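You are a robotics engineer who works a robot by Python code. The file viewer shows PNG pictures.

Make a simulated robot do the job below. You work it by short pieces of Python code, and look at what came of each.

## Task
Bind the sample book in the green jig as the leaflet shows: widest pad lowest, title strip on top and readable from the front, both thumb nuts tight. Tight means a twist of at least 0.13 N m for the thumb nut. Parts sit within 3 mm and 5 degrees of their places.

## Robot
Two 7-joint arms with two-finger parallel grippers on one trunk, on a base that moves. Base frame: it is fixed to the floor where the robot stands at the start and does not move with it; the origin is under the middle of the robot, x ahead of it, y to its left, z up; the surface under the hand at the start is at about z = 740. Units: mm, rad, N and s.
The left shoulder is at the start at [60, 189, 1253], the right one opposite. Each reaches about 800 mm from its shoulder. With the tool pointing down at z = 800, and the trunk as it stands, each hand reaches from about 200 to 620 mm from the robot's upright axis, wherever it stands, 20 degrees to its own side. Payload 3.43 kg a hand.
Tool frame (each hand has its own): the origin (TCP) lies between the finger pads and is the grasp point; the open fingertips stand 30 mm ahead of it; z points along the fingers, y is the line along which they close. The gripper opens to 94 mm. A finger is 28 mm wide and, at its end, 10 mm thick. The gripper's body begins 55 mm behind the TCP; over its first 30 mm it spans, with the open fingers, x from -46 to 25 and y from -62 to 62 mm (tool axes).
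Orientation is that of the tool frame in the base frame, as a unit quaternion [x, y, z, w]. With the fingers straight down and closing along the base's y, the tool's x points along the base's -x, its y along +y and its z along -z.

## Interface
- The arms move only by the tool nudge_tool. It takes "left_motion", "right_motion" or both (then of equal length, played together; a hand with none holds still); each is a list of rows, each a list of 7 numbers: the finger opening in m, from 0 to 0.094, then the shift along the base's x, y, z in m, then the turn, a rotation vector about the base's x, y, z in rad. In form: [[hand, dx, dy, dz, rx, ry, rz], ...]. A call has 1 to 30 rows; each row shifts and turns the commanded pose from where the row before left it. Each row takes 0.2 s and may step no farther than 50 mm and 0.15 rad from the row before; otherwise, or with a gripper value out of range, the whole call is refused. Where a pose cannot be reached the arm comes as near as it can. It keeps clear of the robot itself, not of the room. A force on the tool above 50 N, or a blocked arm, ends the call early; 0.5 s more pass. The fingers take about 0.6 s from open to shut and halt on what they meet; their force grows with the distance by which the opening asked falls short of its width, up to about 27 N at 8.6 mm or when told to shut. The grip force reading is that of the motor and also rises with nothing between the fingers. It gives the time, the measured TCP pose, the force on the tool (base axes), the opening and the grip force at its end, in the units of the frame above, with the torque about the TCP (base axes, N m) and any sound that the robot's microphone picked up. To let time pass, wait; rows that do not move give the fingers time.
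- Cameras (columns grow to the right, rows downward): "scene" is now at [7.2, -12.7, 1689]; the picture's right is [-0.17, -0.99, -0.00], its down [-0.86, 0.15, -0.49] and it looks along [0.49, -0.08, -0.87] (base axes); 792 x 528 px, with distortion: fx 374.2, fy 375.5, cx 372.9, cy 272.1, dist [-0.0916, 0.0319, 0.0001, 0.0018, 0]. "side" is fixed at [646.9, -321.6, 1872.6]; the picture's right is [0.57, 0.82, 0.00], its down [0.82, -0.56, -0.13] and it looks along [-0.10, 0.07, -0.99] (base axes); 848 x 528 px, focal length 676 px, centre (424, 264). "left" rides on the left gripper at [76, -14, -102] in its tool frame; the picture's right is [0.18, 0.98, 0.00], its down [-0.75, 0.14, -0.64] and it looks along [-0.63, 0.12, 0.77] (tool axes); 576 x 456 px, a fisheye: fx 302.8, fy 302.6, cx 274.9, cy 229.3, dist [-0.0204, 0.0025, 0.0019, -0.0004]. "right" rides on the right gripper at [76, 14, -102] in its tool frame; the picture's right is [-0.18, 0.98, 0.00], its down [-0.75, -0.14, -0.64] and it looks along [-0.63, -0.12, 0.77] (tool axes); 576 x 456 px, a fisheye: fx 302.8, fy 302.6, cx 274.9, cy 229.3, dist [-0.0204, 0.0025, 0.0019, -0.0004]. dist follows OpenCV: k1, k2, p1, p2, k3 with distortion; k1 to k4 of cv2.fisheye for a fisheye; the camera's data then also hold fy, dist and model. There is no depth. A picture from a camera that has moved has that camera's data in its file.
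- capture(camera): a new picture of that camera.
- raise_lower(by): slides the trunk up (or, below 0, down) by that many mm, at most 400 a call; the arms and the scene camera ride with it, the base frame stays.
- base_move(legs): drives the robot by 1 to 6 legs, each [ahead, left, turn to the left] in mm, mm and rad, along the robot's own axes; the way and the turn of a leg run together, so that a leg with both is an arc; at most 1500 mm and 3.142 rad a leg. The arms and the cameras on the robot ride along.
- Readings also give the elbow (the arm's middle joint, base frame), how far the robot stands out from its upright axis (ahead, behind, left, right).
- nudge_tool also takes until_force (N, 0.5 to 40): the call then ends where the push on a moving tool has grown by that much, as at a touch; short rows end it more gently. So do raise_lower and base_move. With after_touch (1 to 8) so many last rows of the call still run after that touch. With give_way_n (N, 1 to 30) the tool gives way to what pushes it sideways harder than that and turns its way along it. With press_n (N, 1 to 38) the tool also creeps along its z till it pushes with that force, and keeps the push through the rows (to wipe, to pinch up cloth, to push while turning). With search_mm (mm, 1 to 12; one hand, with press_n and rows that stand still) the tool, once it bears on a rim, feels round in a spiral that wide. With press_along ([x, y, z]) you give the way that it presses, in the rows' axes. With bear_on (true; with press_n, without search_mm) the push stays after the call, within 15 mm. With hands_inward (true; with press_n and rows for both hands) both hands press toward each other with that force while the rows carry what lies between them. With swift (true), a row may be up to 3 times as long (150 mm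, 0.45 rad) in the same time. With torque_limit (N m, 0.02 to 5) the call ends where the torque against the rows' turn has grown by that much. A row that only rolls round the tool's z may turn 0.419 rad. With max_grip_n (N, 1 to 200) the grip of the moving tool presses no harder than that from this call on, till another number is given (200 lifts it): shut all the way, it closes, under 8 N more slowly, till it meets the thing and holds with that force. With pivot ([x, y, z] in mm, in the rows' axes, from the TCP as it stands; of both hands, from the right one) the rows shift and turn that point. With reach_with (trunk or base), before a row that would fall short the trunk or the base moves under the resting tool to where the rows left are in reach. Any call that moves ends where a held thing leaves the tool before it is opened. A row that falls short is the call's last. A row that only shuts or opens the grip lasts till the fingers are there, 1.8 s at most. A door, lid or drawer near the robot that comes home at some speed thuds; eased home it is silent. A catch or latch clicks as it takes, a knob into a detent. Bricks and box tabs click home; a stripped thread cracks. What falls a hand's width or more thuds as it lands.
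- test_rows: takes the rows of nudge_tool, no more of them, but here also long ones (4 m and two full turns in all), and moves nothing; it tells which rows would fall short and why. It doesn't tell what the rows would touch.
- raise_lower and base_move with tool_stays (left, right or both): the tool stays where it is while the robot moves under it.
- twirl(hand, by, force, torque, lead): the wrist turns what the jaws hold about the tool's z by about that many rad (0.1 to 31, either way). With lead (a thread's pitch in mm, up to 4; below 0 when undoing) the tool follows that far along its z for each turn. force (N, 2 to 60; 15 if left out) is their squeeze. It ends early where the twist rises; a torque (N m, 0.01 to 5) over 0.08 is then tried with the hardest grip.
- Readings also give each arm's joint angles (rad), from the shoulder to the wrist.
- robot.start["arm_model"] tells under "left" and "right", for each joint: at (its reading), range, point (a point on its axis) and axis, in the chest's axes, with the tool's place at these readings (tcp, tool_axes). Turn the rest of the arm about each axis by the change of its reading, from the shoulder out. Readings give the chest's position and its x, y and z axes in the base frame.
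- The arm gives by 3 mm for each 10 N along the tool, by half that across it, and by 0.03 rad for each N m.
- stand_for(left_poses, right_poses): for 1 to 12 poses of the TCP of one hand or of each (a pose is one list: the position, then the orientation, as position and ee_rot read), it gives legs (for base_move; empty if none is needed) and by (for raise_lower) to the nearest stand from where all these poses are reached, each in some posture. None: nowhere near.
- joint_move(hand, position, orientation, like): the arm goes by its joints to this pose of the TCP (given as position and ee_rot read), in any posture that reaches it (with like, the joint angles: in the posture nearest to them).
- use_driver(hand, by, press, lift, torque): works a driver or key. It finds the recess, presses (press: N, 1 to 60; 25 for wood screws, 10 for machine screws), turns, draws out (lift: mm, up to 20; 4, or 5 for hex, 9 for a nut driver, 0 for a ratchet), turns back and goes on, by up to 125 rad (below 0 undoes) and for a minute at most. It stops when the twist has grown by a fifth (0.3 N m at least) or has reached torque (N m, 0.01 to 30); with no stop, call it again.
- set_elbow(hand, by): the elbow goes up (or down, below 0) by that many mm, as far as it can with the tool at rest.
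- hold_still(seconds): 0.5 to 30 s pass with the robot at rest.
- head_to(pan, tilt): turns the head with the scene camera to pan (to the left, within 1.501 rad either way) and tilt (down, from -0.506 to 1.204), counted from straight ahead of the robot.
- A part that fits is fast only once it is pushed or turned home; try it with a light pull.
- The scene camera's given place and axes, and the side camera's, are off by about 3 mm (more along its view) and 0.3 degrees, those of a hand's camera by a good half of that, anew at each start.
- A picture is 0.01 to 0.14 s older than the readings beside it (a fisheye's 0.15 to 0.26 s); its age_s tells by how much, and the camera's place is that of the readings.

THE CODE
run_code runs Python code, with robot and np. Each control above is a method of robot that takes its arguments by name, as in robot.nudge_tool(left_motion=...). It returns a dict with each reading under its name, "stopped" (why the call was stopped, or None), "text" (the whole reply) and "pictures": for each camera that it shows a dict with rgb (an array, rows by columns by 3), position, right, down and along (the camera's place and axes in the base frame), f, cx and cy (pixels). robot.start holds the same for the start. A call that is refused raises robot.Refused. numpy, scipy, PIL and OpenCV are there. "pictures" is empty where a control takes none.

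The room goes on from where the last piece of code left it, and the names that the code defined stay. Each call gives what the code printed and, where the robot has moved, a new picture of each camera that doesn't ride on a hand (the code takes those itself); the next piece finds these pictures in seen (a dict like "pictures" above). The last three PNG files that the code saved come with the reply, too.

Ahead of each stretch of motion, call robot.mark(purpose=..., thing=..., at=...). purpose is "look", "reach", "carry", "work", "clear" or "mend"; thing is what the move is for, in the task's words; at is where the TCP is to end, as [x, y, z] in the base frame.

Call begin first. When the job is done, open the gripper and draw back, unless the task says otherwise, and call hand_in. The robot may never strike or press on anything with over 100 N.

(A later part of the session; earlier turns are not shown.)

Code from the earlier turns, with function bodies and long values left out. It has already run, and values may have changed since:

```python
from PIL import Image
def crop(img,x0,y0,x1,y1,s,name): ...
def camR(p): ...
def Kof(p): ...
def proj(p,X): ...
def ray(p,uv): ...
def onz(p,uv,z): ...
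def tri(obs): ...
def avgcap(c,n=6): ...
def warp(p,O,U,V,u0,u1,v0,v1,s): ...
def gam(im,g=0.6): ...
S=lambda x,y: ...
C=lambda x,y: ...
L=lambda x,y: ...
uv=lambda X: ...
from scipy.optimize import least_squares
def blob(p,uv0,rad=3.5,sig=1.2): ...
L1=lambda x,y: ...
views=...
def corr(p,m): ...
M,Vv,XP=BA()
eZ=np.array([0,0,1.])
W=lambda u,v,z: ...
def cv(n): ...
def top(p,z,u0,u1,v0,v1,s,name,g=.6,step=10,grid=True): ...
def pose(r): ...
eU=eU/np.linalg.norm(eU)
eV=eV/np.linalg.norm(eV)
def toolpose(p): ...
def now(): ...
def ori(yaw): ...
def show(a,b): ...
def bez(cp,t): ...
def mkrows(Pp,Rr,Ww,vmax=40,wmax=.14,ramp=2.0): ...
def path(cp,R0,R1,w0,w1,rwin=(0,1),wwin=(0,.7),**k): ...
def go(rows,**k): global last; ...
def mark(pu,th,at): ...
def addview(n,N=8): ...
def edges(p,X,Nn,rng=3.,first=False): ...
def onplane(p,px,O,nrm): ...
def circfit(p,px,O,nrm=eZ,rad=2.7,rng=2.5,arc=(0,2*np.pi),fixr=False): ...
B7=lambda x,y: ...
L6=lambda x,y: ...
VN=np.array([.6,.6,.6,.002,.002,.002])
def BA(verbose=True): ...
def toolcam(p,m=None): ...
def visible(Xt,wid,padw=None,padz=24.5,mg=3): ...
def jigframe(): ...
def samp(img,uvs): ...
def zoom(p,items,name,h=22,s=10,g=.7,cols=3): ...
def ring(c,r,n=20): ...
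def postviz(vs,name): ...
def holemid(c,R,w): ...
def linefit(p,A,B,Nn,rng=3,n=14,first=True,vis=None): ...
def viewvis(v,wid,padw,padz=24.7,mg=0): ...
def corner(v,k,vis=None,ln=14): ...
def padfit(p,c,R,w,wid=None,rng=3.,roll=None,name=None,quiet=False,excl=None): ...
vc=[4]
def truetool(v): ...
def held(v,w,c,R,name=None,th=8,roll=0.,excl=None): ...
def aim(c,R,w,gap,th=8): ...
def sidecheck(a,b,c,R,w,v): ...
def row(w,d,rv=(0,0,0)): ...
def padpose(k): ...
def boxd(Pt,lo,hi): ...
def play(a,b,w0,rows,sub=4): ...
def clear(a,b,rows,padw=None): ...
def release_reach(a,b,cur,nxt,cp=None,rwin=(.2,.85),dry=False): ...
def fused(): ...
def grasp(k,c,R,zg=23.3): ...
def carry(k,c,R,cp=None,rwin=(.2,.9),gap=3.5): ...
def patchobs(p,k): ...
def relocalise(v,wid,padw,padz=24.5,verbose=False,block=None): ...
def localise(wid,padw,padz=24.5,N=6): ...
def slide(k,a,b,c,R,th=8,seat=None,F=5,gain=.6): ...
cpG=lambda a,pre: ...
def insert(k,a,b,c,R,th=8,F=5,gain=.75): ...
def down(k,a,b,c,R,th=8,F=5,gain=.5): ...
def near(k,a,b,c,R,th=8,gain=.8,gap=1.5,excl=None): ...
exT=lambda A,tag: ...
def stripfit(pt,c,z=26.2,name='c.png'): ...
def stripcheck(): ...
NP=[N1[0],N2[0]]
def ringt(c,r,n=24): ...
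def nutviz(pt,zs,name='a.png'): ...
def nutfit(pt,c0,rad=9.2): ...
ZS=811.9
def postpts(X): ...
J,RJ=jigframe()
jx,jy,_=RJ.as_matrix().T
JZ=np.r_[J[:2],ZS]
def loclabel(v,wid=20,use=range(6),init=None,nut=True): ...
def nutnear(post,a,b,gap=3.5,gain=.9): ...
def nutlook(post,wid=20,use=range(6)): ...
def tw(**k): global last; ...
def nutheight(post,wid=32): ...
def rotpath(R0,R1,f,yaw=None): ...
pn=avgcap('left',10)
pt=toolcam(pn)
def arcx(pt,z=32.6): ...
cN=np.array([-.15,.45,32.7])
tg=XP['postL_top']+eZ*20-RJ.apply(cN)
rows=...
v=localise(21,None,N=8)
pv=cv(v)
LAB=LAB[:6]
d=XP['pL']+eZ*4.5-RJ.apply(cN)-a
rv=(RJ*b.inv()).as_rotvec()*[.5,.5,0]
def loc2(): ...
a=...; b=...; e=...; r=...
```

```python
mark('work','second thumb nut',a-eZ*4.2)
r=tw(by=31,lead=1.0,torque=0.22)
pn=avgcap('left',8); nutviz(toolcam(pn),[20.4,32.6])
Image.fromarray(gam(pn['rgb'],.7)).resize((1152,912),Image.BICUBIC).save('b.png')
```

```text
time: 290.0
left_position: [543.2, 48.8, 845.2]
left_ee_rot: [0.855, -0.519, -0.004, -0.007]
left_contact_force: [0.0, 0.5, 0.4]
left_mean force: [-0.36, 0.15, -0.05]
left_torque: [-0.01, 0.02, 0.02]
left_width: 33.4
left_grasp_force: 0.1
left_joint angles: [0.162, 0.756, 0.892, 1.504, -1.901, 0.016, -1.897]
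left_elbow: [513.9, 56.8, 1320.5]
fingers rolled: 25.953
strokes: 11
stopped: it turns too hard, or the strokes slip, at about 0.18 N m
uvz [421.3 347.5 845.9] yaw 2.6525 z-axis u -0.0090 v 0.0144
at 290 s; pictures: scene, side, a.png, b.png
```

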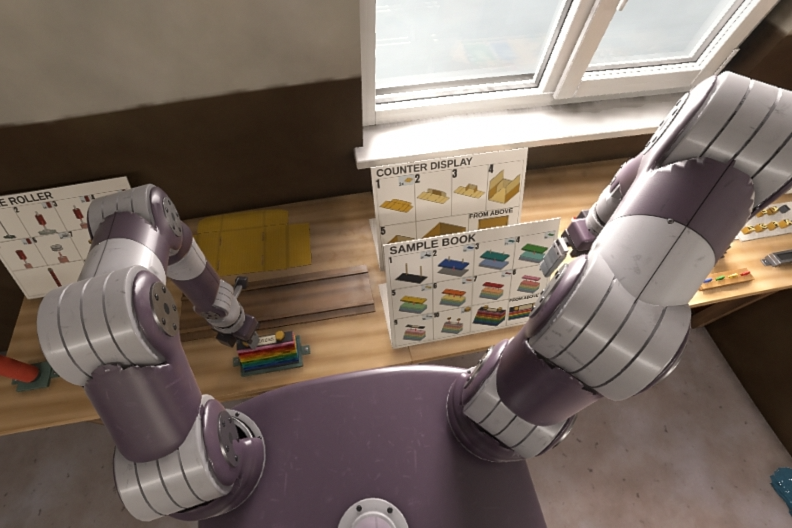

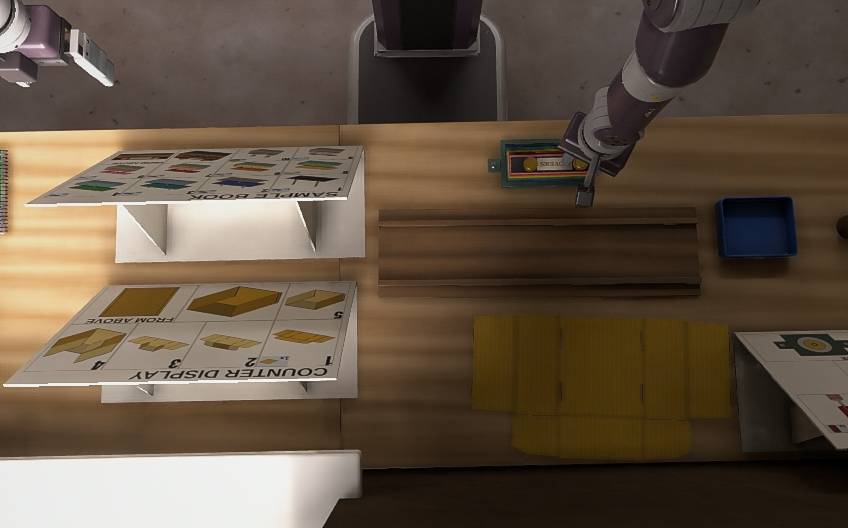

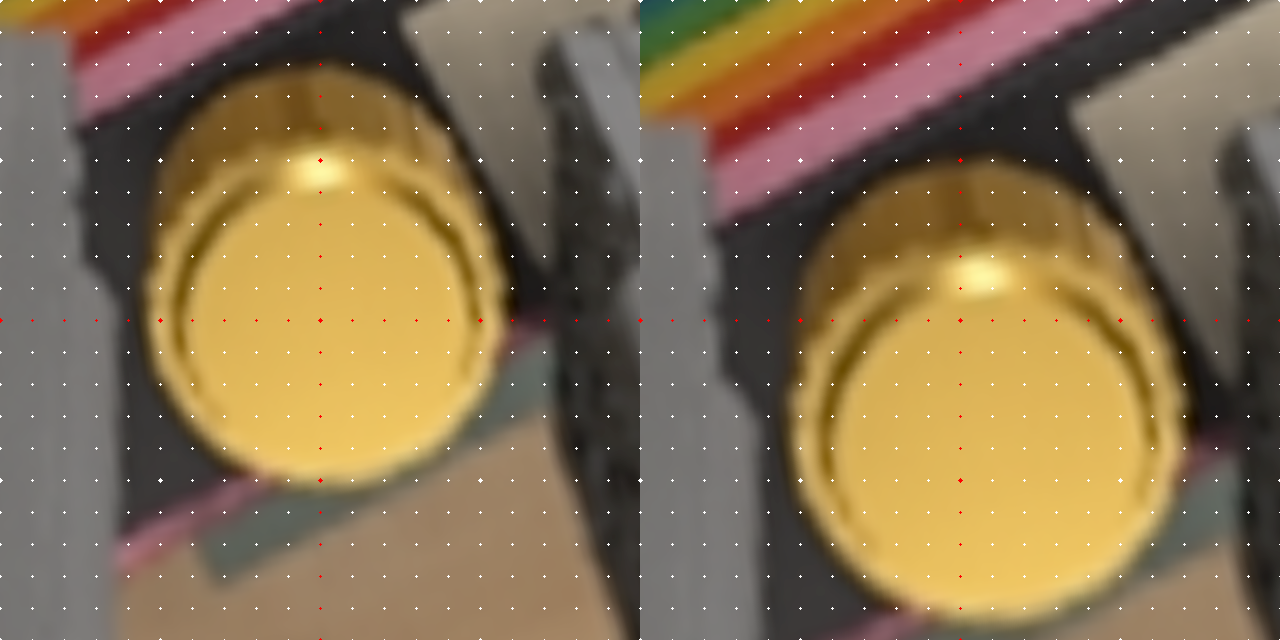

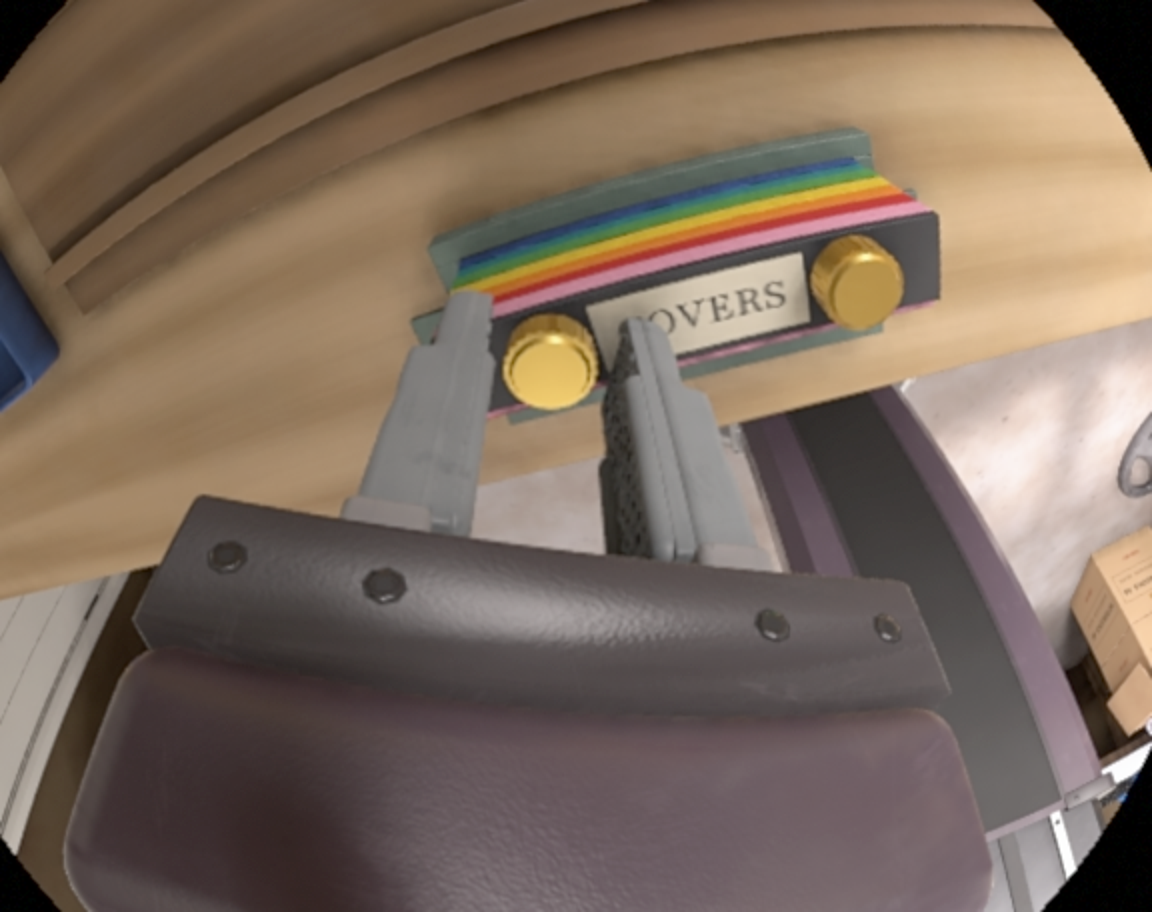

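```python
a,b=nutheight('pL',33); a,b=nutheight('postR_top',33); v=f'left{vc[0]}'
zoom(cv(v),[(np.r_[XP[k][:2],818],np.vstack([ring(np.r_[XP[k][:2],ZS],10.9,30),ring(np.r_[XP[k][:2],ZS+12.3],9.2,30)])) for k in('pL','postR_top')],'a.png',h=32,s=11,cols=2)
```

```text
left45 n [0 4 6 8 2 7] edge mad 0.09 [ 0.1  1.2  0.8  0.3  0.1 -0.3]
uvz [420.8 347.5 846.9] yaw 2.6512 z-axis u -0.0102 v 0.0150
nut bottom z 816.01 (strip top 811.9), side off -0.40
left46 n [0 4 6 8 2 7] edge mad 0.09 [ 0.1  1.2  0.8  0.3  0.1 -0.3]
uvz [420.8 347.5 846.9] yaw 2.6512 z-axis u -0.0102 v 0.0150
nut bottom z 814.74 (strip top 811.9), side off -0.30
at 290 s; pictures: b.png, a.png
```

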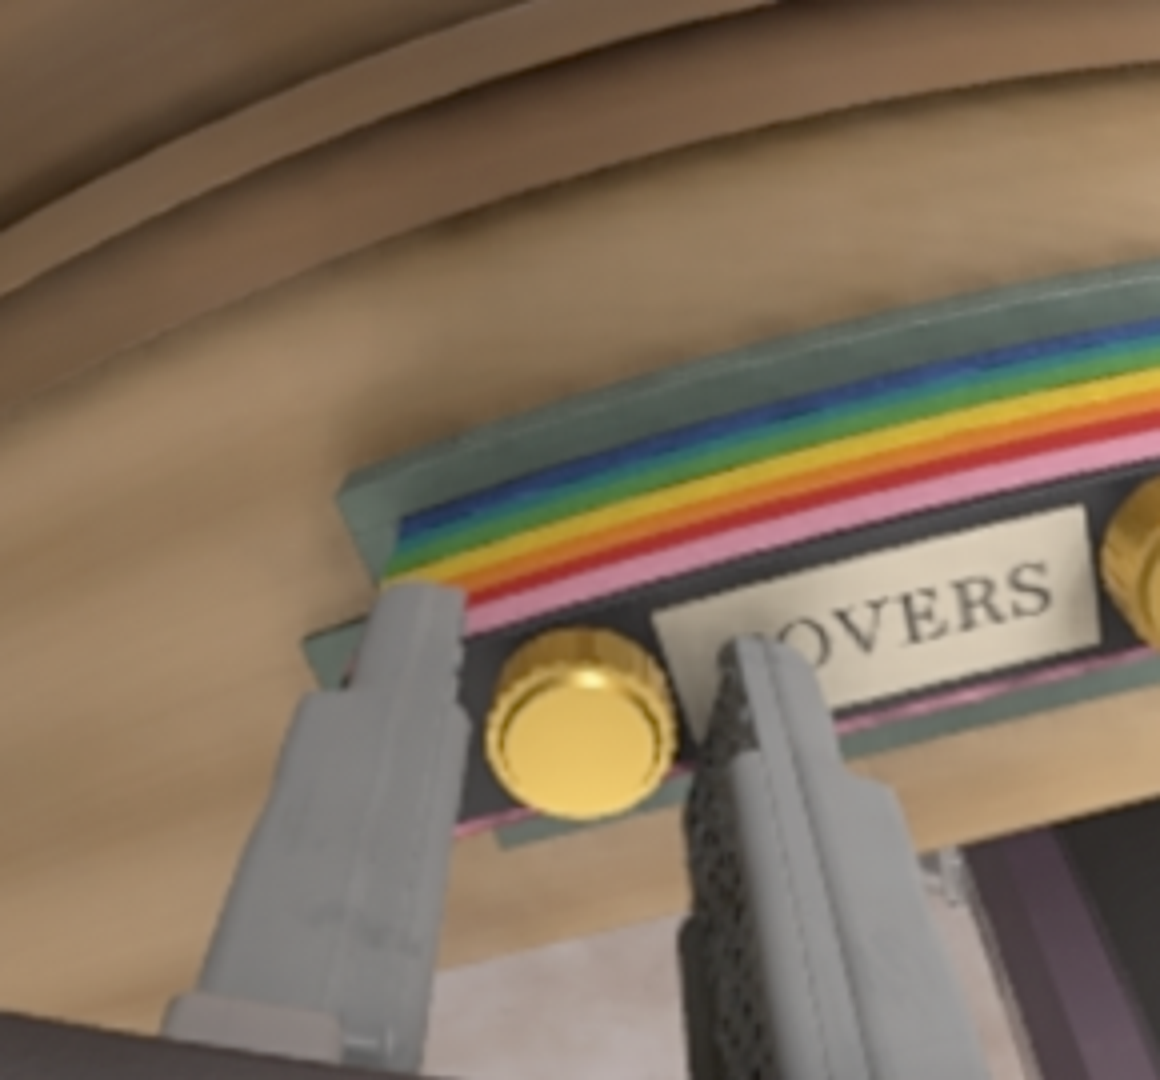

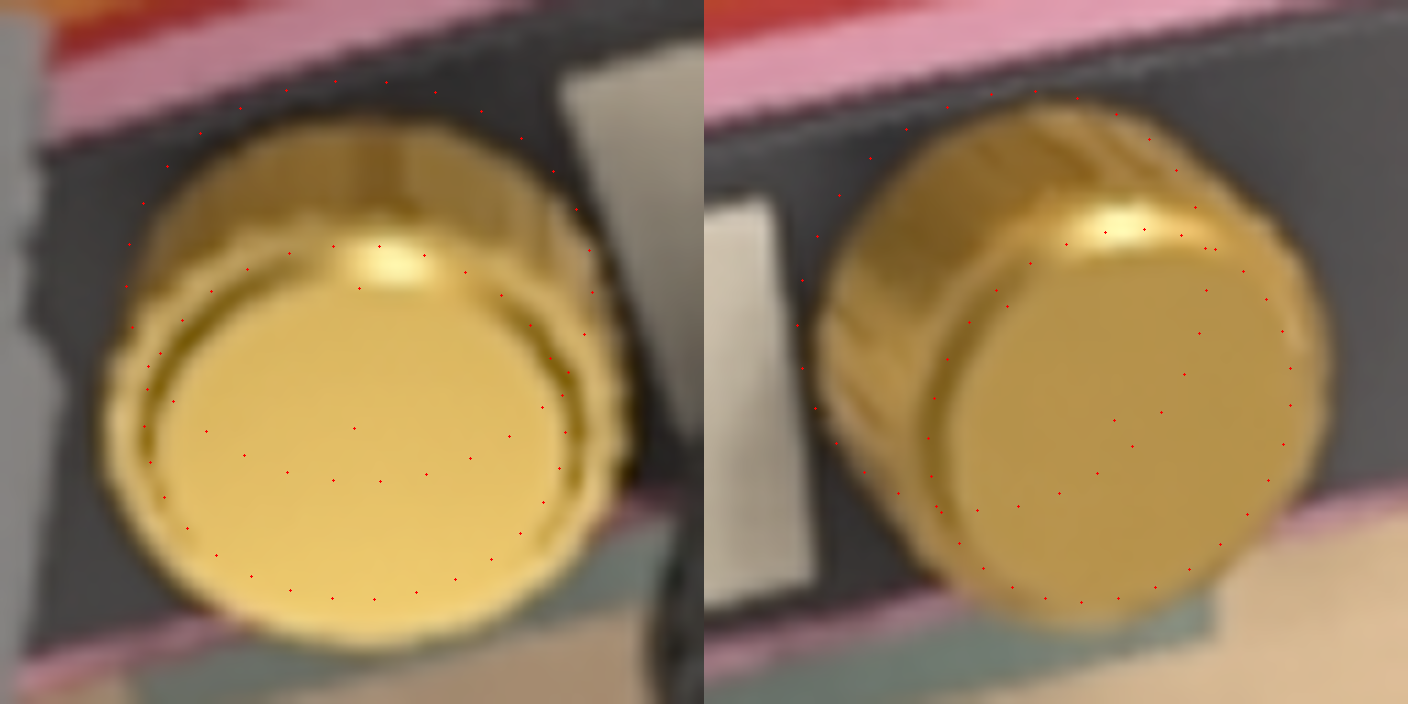

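```python
zt=b.apply([0,0,1]); rv=np.cross(zt,-eZ)*.8
r=go([row(33,[0,0,0],rv),row(0,[0,0,0])],pivot=[float(x) for x in zt*26]); T0=r['left_torque'][2]
r=go([row(0,[0,0,0],-eZ*.012)]*6,torque_limit=0.26)
print(T0,r['left_torque'][2])
```

```text
t 290.7 n 2 stop None | uvz [421.4 347.7 844.6] yaw 2.6540 z-axis u 0.0026 v 0.0028 | read [419.7 349.1 844. ] F [0.2, 0.8, 0.6] T [-0.05, 0.05, -0.01] w 19.7 g 27.6
   >> left joints allow a turn about the tool's z of: [1.92, -6.283]
t 292.9 n 6 stop None | uvz [421.3 348.3 845.9] yaw 2.5831 z-axis u 0.0071 v -0.0009 | read [419.4 349.1 844.2] F [0.5, -4.1, 0.1] T [-0.14, -0.06, 0.17] w 19.7 g 26.9
   >> left joints allow a turn about the tool's z of: [1.92, -6.283]
-0.01 0.17
at 293 s; pictures: scene, side
```

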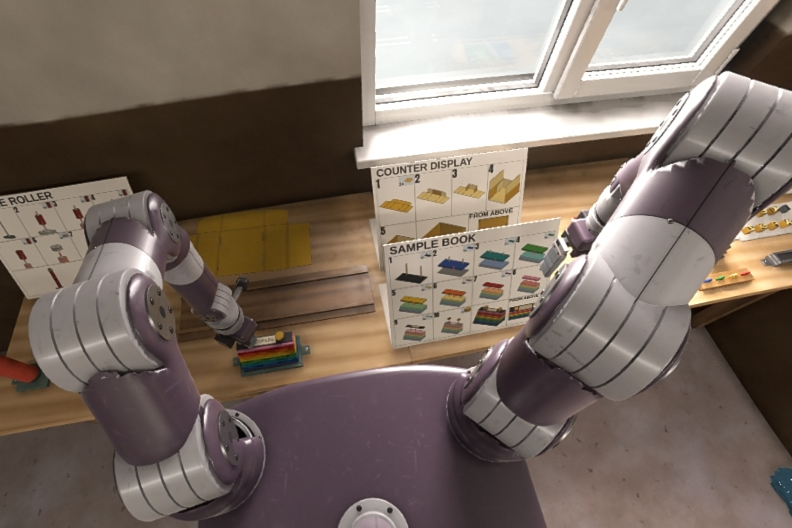

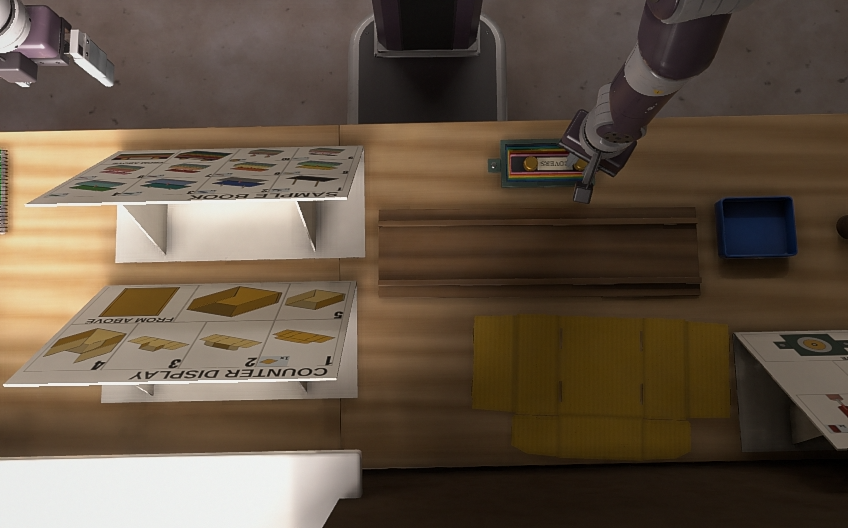

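```python
a,b=fused(); tg=W(405,385,965)
mark('clear','sample book',tg)
go([row(34,[0,0,0])])
r=go(path([a,a+eZ*70,tg],b,b,34,94,wwin=(.3,.9),vmax=35))
vc[0]+=1; v=f'left{vc[0]}'; addview(v,8)
ps=avgcap('side',3); pc=avgcap('scene',3)
crop(gam(ps['rgb'],.7),480,125,620,200,10,'a.png').rotate(180).save('a.png')
crop(gam(pc['rgb'],.8),220,315,320,385,12,'b.png')
crop(gam(views[v][1]['rgb'],.8),230,20,470,180,6,'c.png')
print(r['text'])
```

```text
t 293.9 n 1 stop None | uvz [422.9 346.9 846. ] yaw 2.5828 z-axis u 0.0043 v 0.0014 | read [418.5 348.4 844.7] F [1.4, -0.3, 0.2] T [0.02, 0.05, 0.02] w 34.6 g 0.0
   >> left joints allow a turn about the tool's z of: [1.92, -6.283]
t 295.5 n 6 stop None | uvz [406.4 384.8 966.9] yaw 2.5768 z-axis u 0.0038 v 0.0022 | read [405.1 384.  964.9] F [0.5, -0.4, -1.5] T [-0.01, 0.01, 0.0] w 93.9 g 0.0
   >> left joints allow a turn about the tool's z of: [1.745, -6.283]
time: 295.5
left_position: [551.4, 87.0, 964.9]
left_ee_rot: [0.835, -0.55, 0.001, -0.002]
left_contact_force: [0.5, -0.4, -1.5]
left_torque: [-0.01, 0.01, 0.0]
left_width: 93.9
left_grasp_force: 0.0
left_joint angles: [0.311, 0.731, 0.176, 2.229, -2.014, 0.0, -2.009]
left_elbow: [516.8, 98.4, 1442.5]
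right_position: [113.6, -497.8, 1088.5]
right_ee_rot: [0.293, 0.956, 0.001, -0.001]
right_contact_force: [0.1, -0.8, 0.4]
right_torque: [0.03, -0.01, -0.03]
right_width: 93.9
right_grasp_force: 0.0
right_joint angles: [0.834, 0.197, 0.616, 1.7, 0.0, 0.63, -0.834]
right_elbow: [87.0, -311.5, 1492.8]
left joints allow a turn about the tool's z of: [1.745, -6.283]
trunk travel left (down, up): [-825.0, 165.0]
robot x, y, heading: [116.0, 46.1, -0.597]
stands out: [435.0, 263.0, 337.0, 516.0]
chest position: [117.8, 45.7, 1252.5]
chest axes: [[0.8281, -0.5606, -0.0012], [0.5606, 0.8281, 0.0004], [0.0008, -0.001, 1.0]]
head pan, tilt: [-0.171, 1.054]
at 296 s; pictures: scene, side, a.png, b.png, c.png
```

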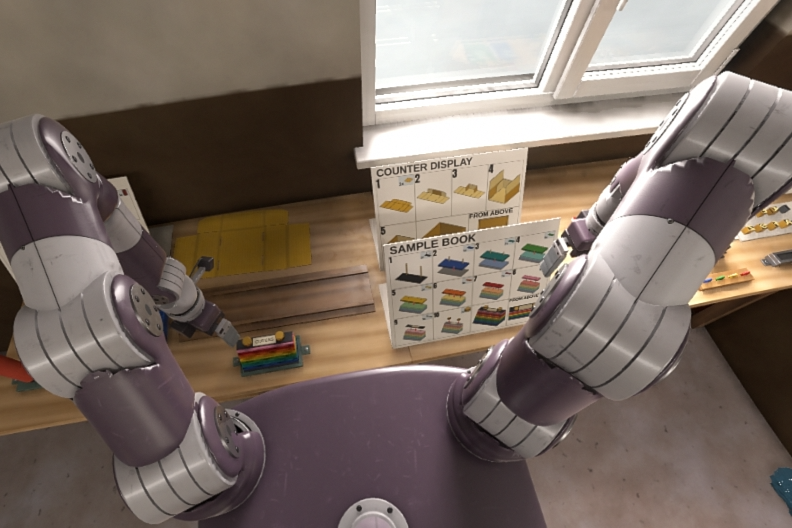

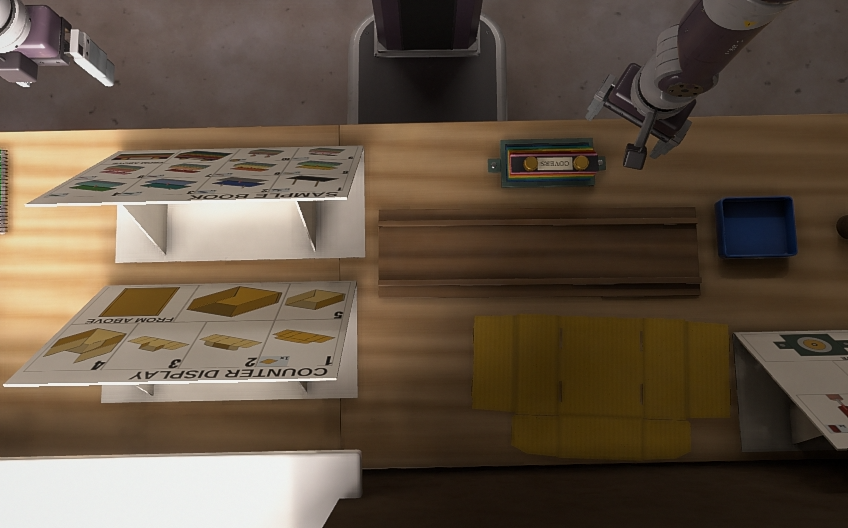

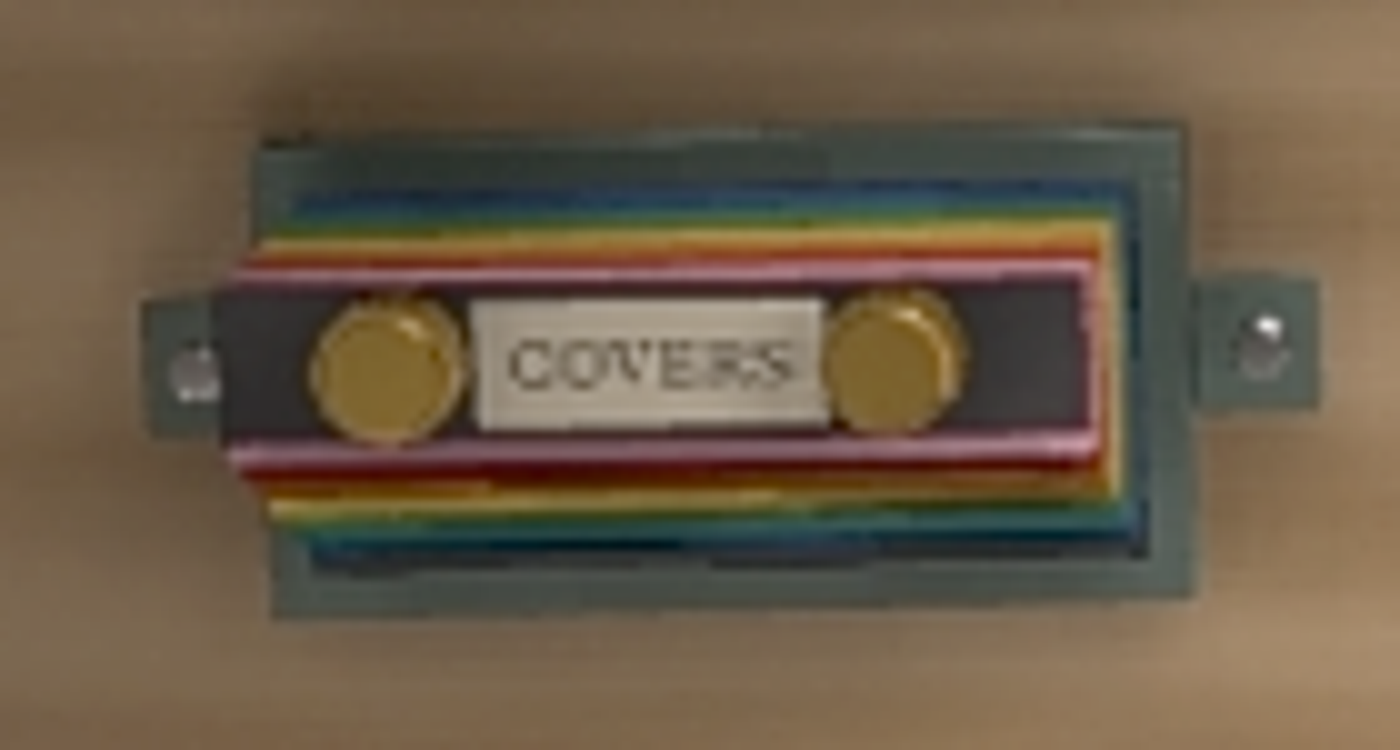

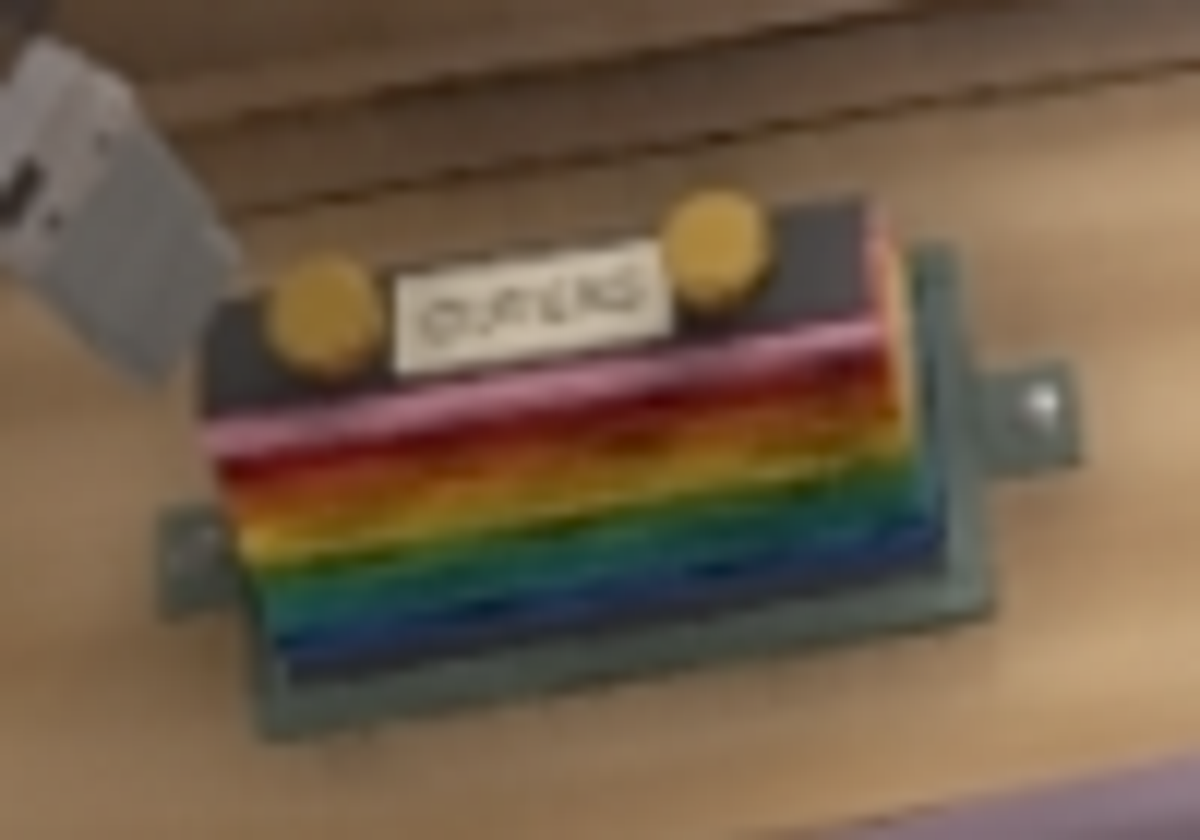

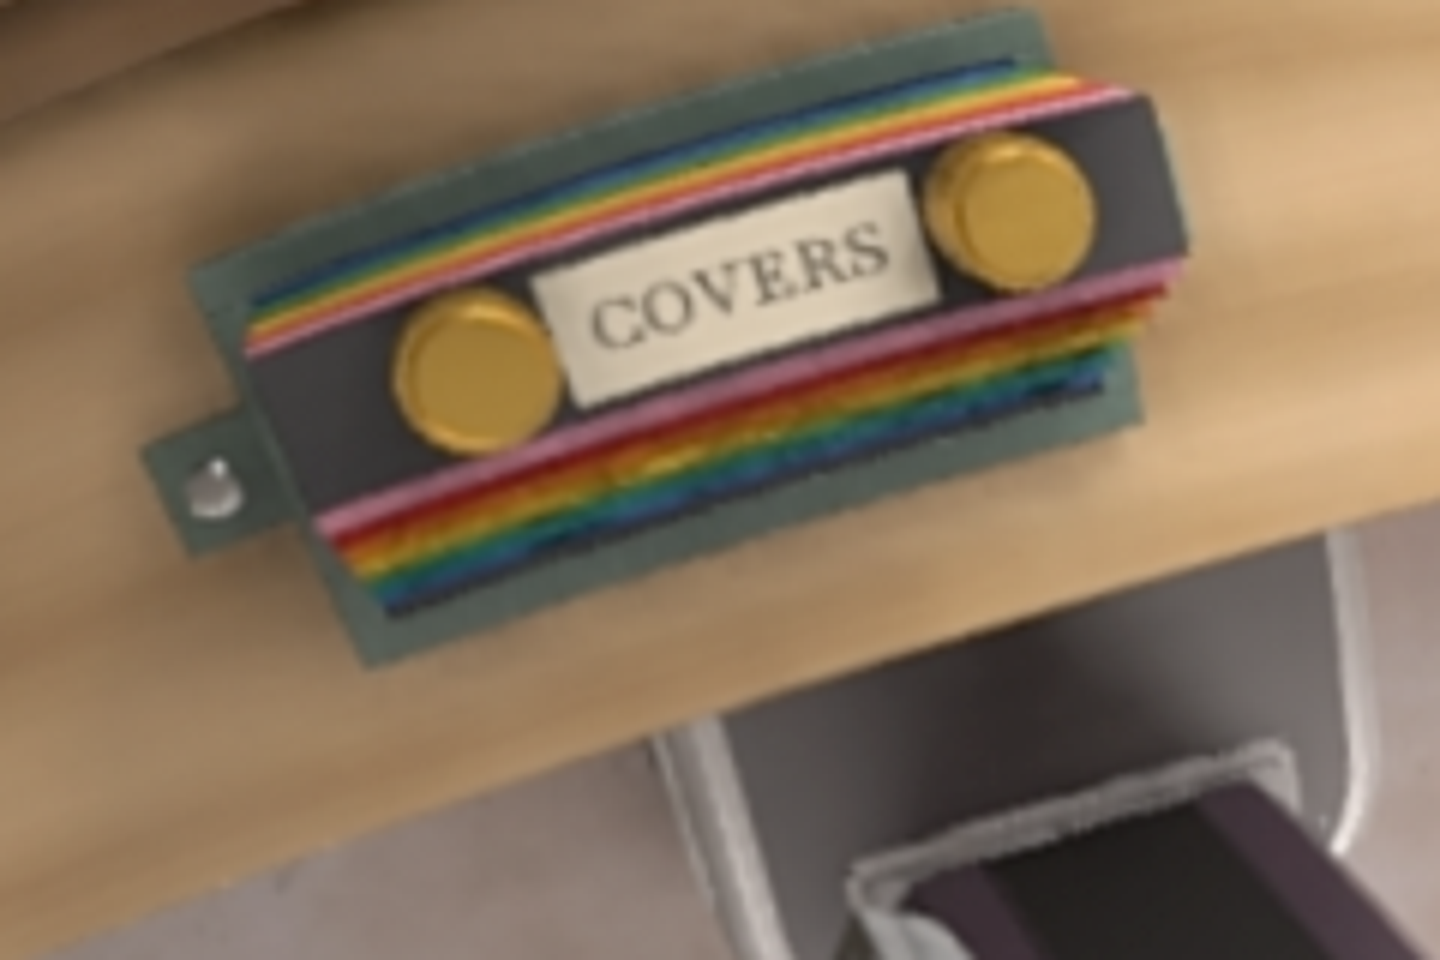

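```python
a,b=loclabel(v,94,nut=False)
sd=corr(ps,M['side']+Vv['side0']); sc_=corr(pc,M['scene'])
Sa=lambda x,y:np.array([480+(1400-x)/10-.5,125+(750-y)/10-.5]); Sb=lambda x,y:np.array([220+x/12-.5,315+y/12-.5]); Sc=lambda x,y:np.array([230+x/6-.5,20+y/6-.5])
for k,(s1,s2,s3) in {'label':((650,363),(532,308),(740,285)),'nutL':((380,378),(321,307),(481,383)),'nutR':((886,368),(714,240),(1024,218))}.items():
    X,e=tri([(sd,Sa(*s1)),(sc_,Sb(*s2)),(cv(v),Sc(*s3))]); print(k,uv(X),e)
```

```text
left47 n [4 4 8 8 8 7] edge mad 0.11 [ 1.1 -0.3 -1.  -0.4 -1.   0.4]
label [418.8 308.4 812.8] [array([-0.2, -0.1]), array([-0. , -0.1]), array([-0.3,  0. ])]
nutL [420.  348.2 826.7] [array([-0.3, -0.3]), array([-0.2,  0.1]), array([-0.2, -0.8])]
nutR [421.8 268.3 826.4] [array([-0.2, -0.1]), array([-0.3,  0.2]), array([ 0.2, -0.6])]
at 296 s; pictures: none, as the robot has not moved
```

Request:
hand_in()

```text
Handed in.
```

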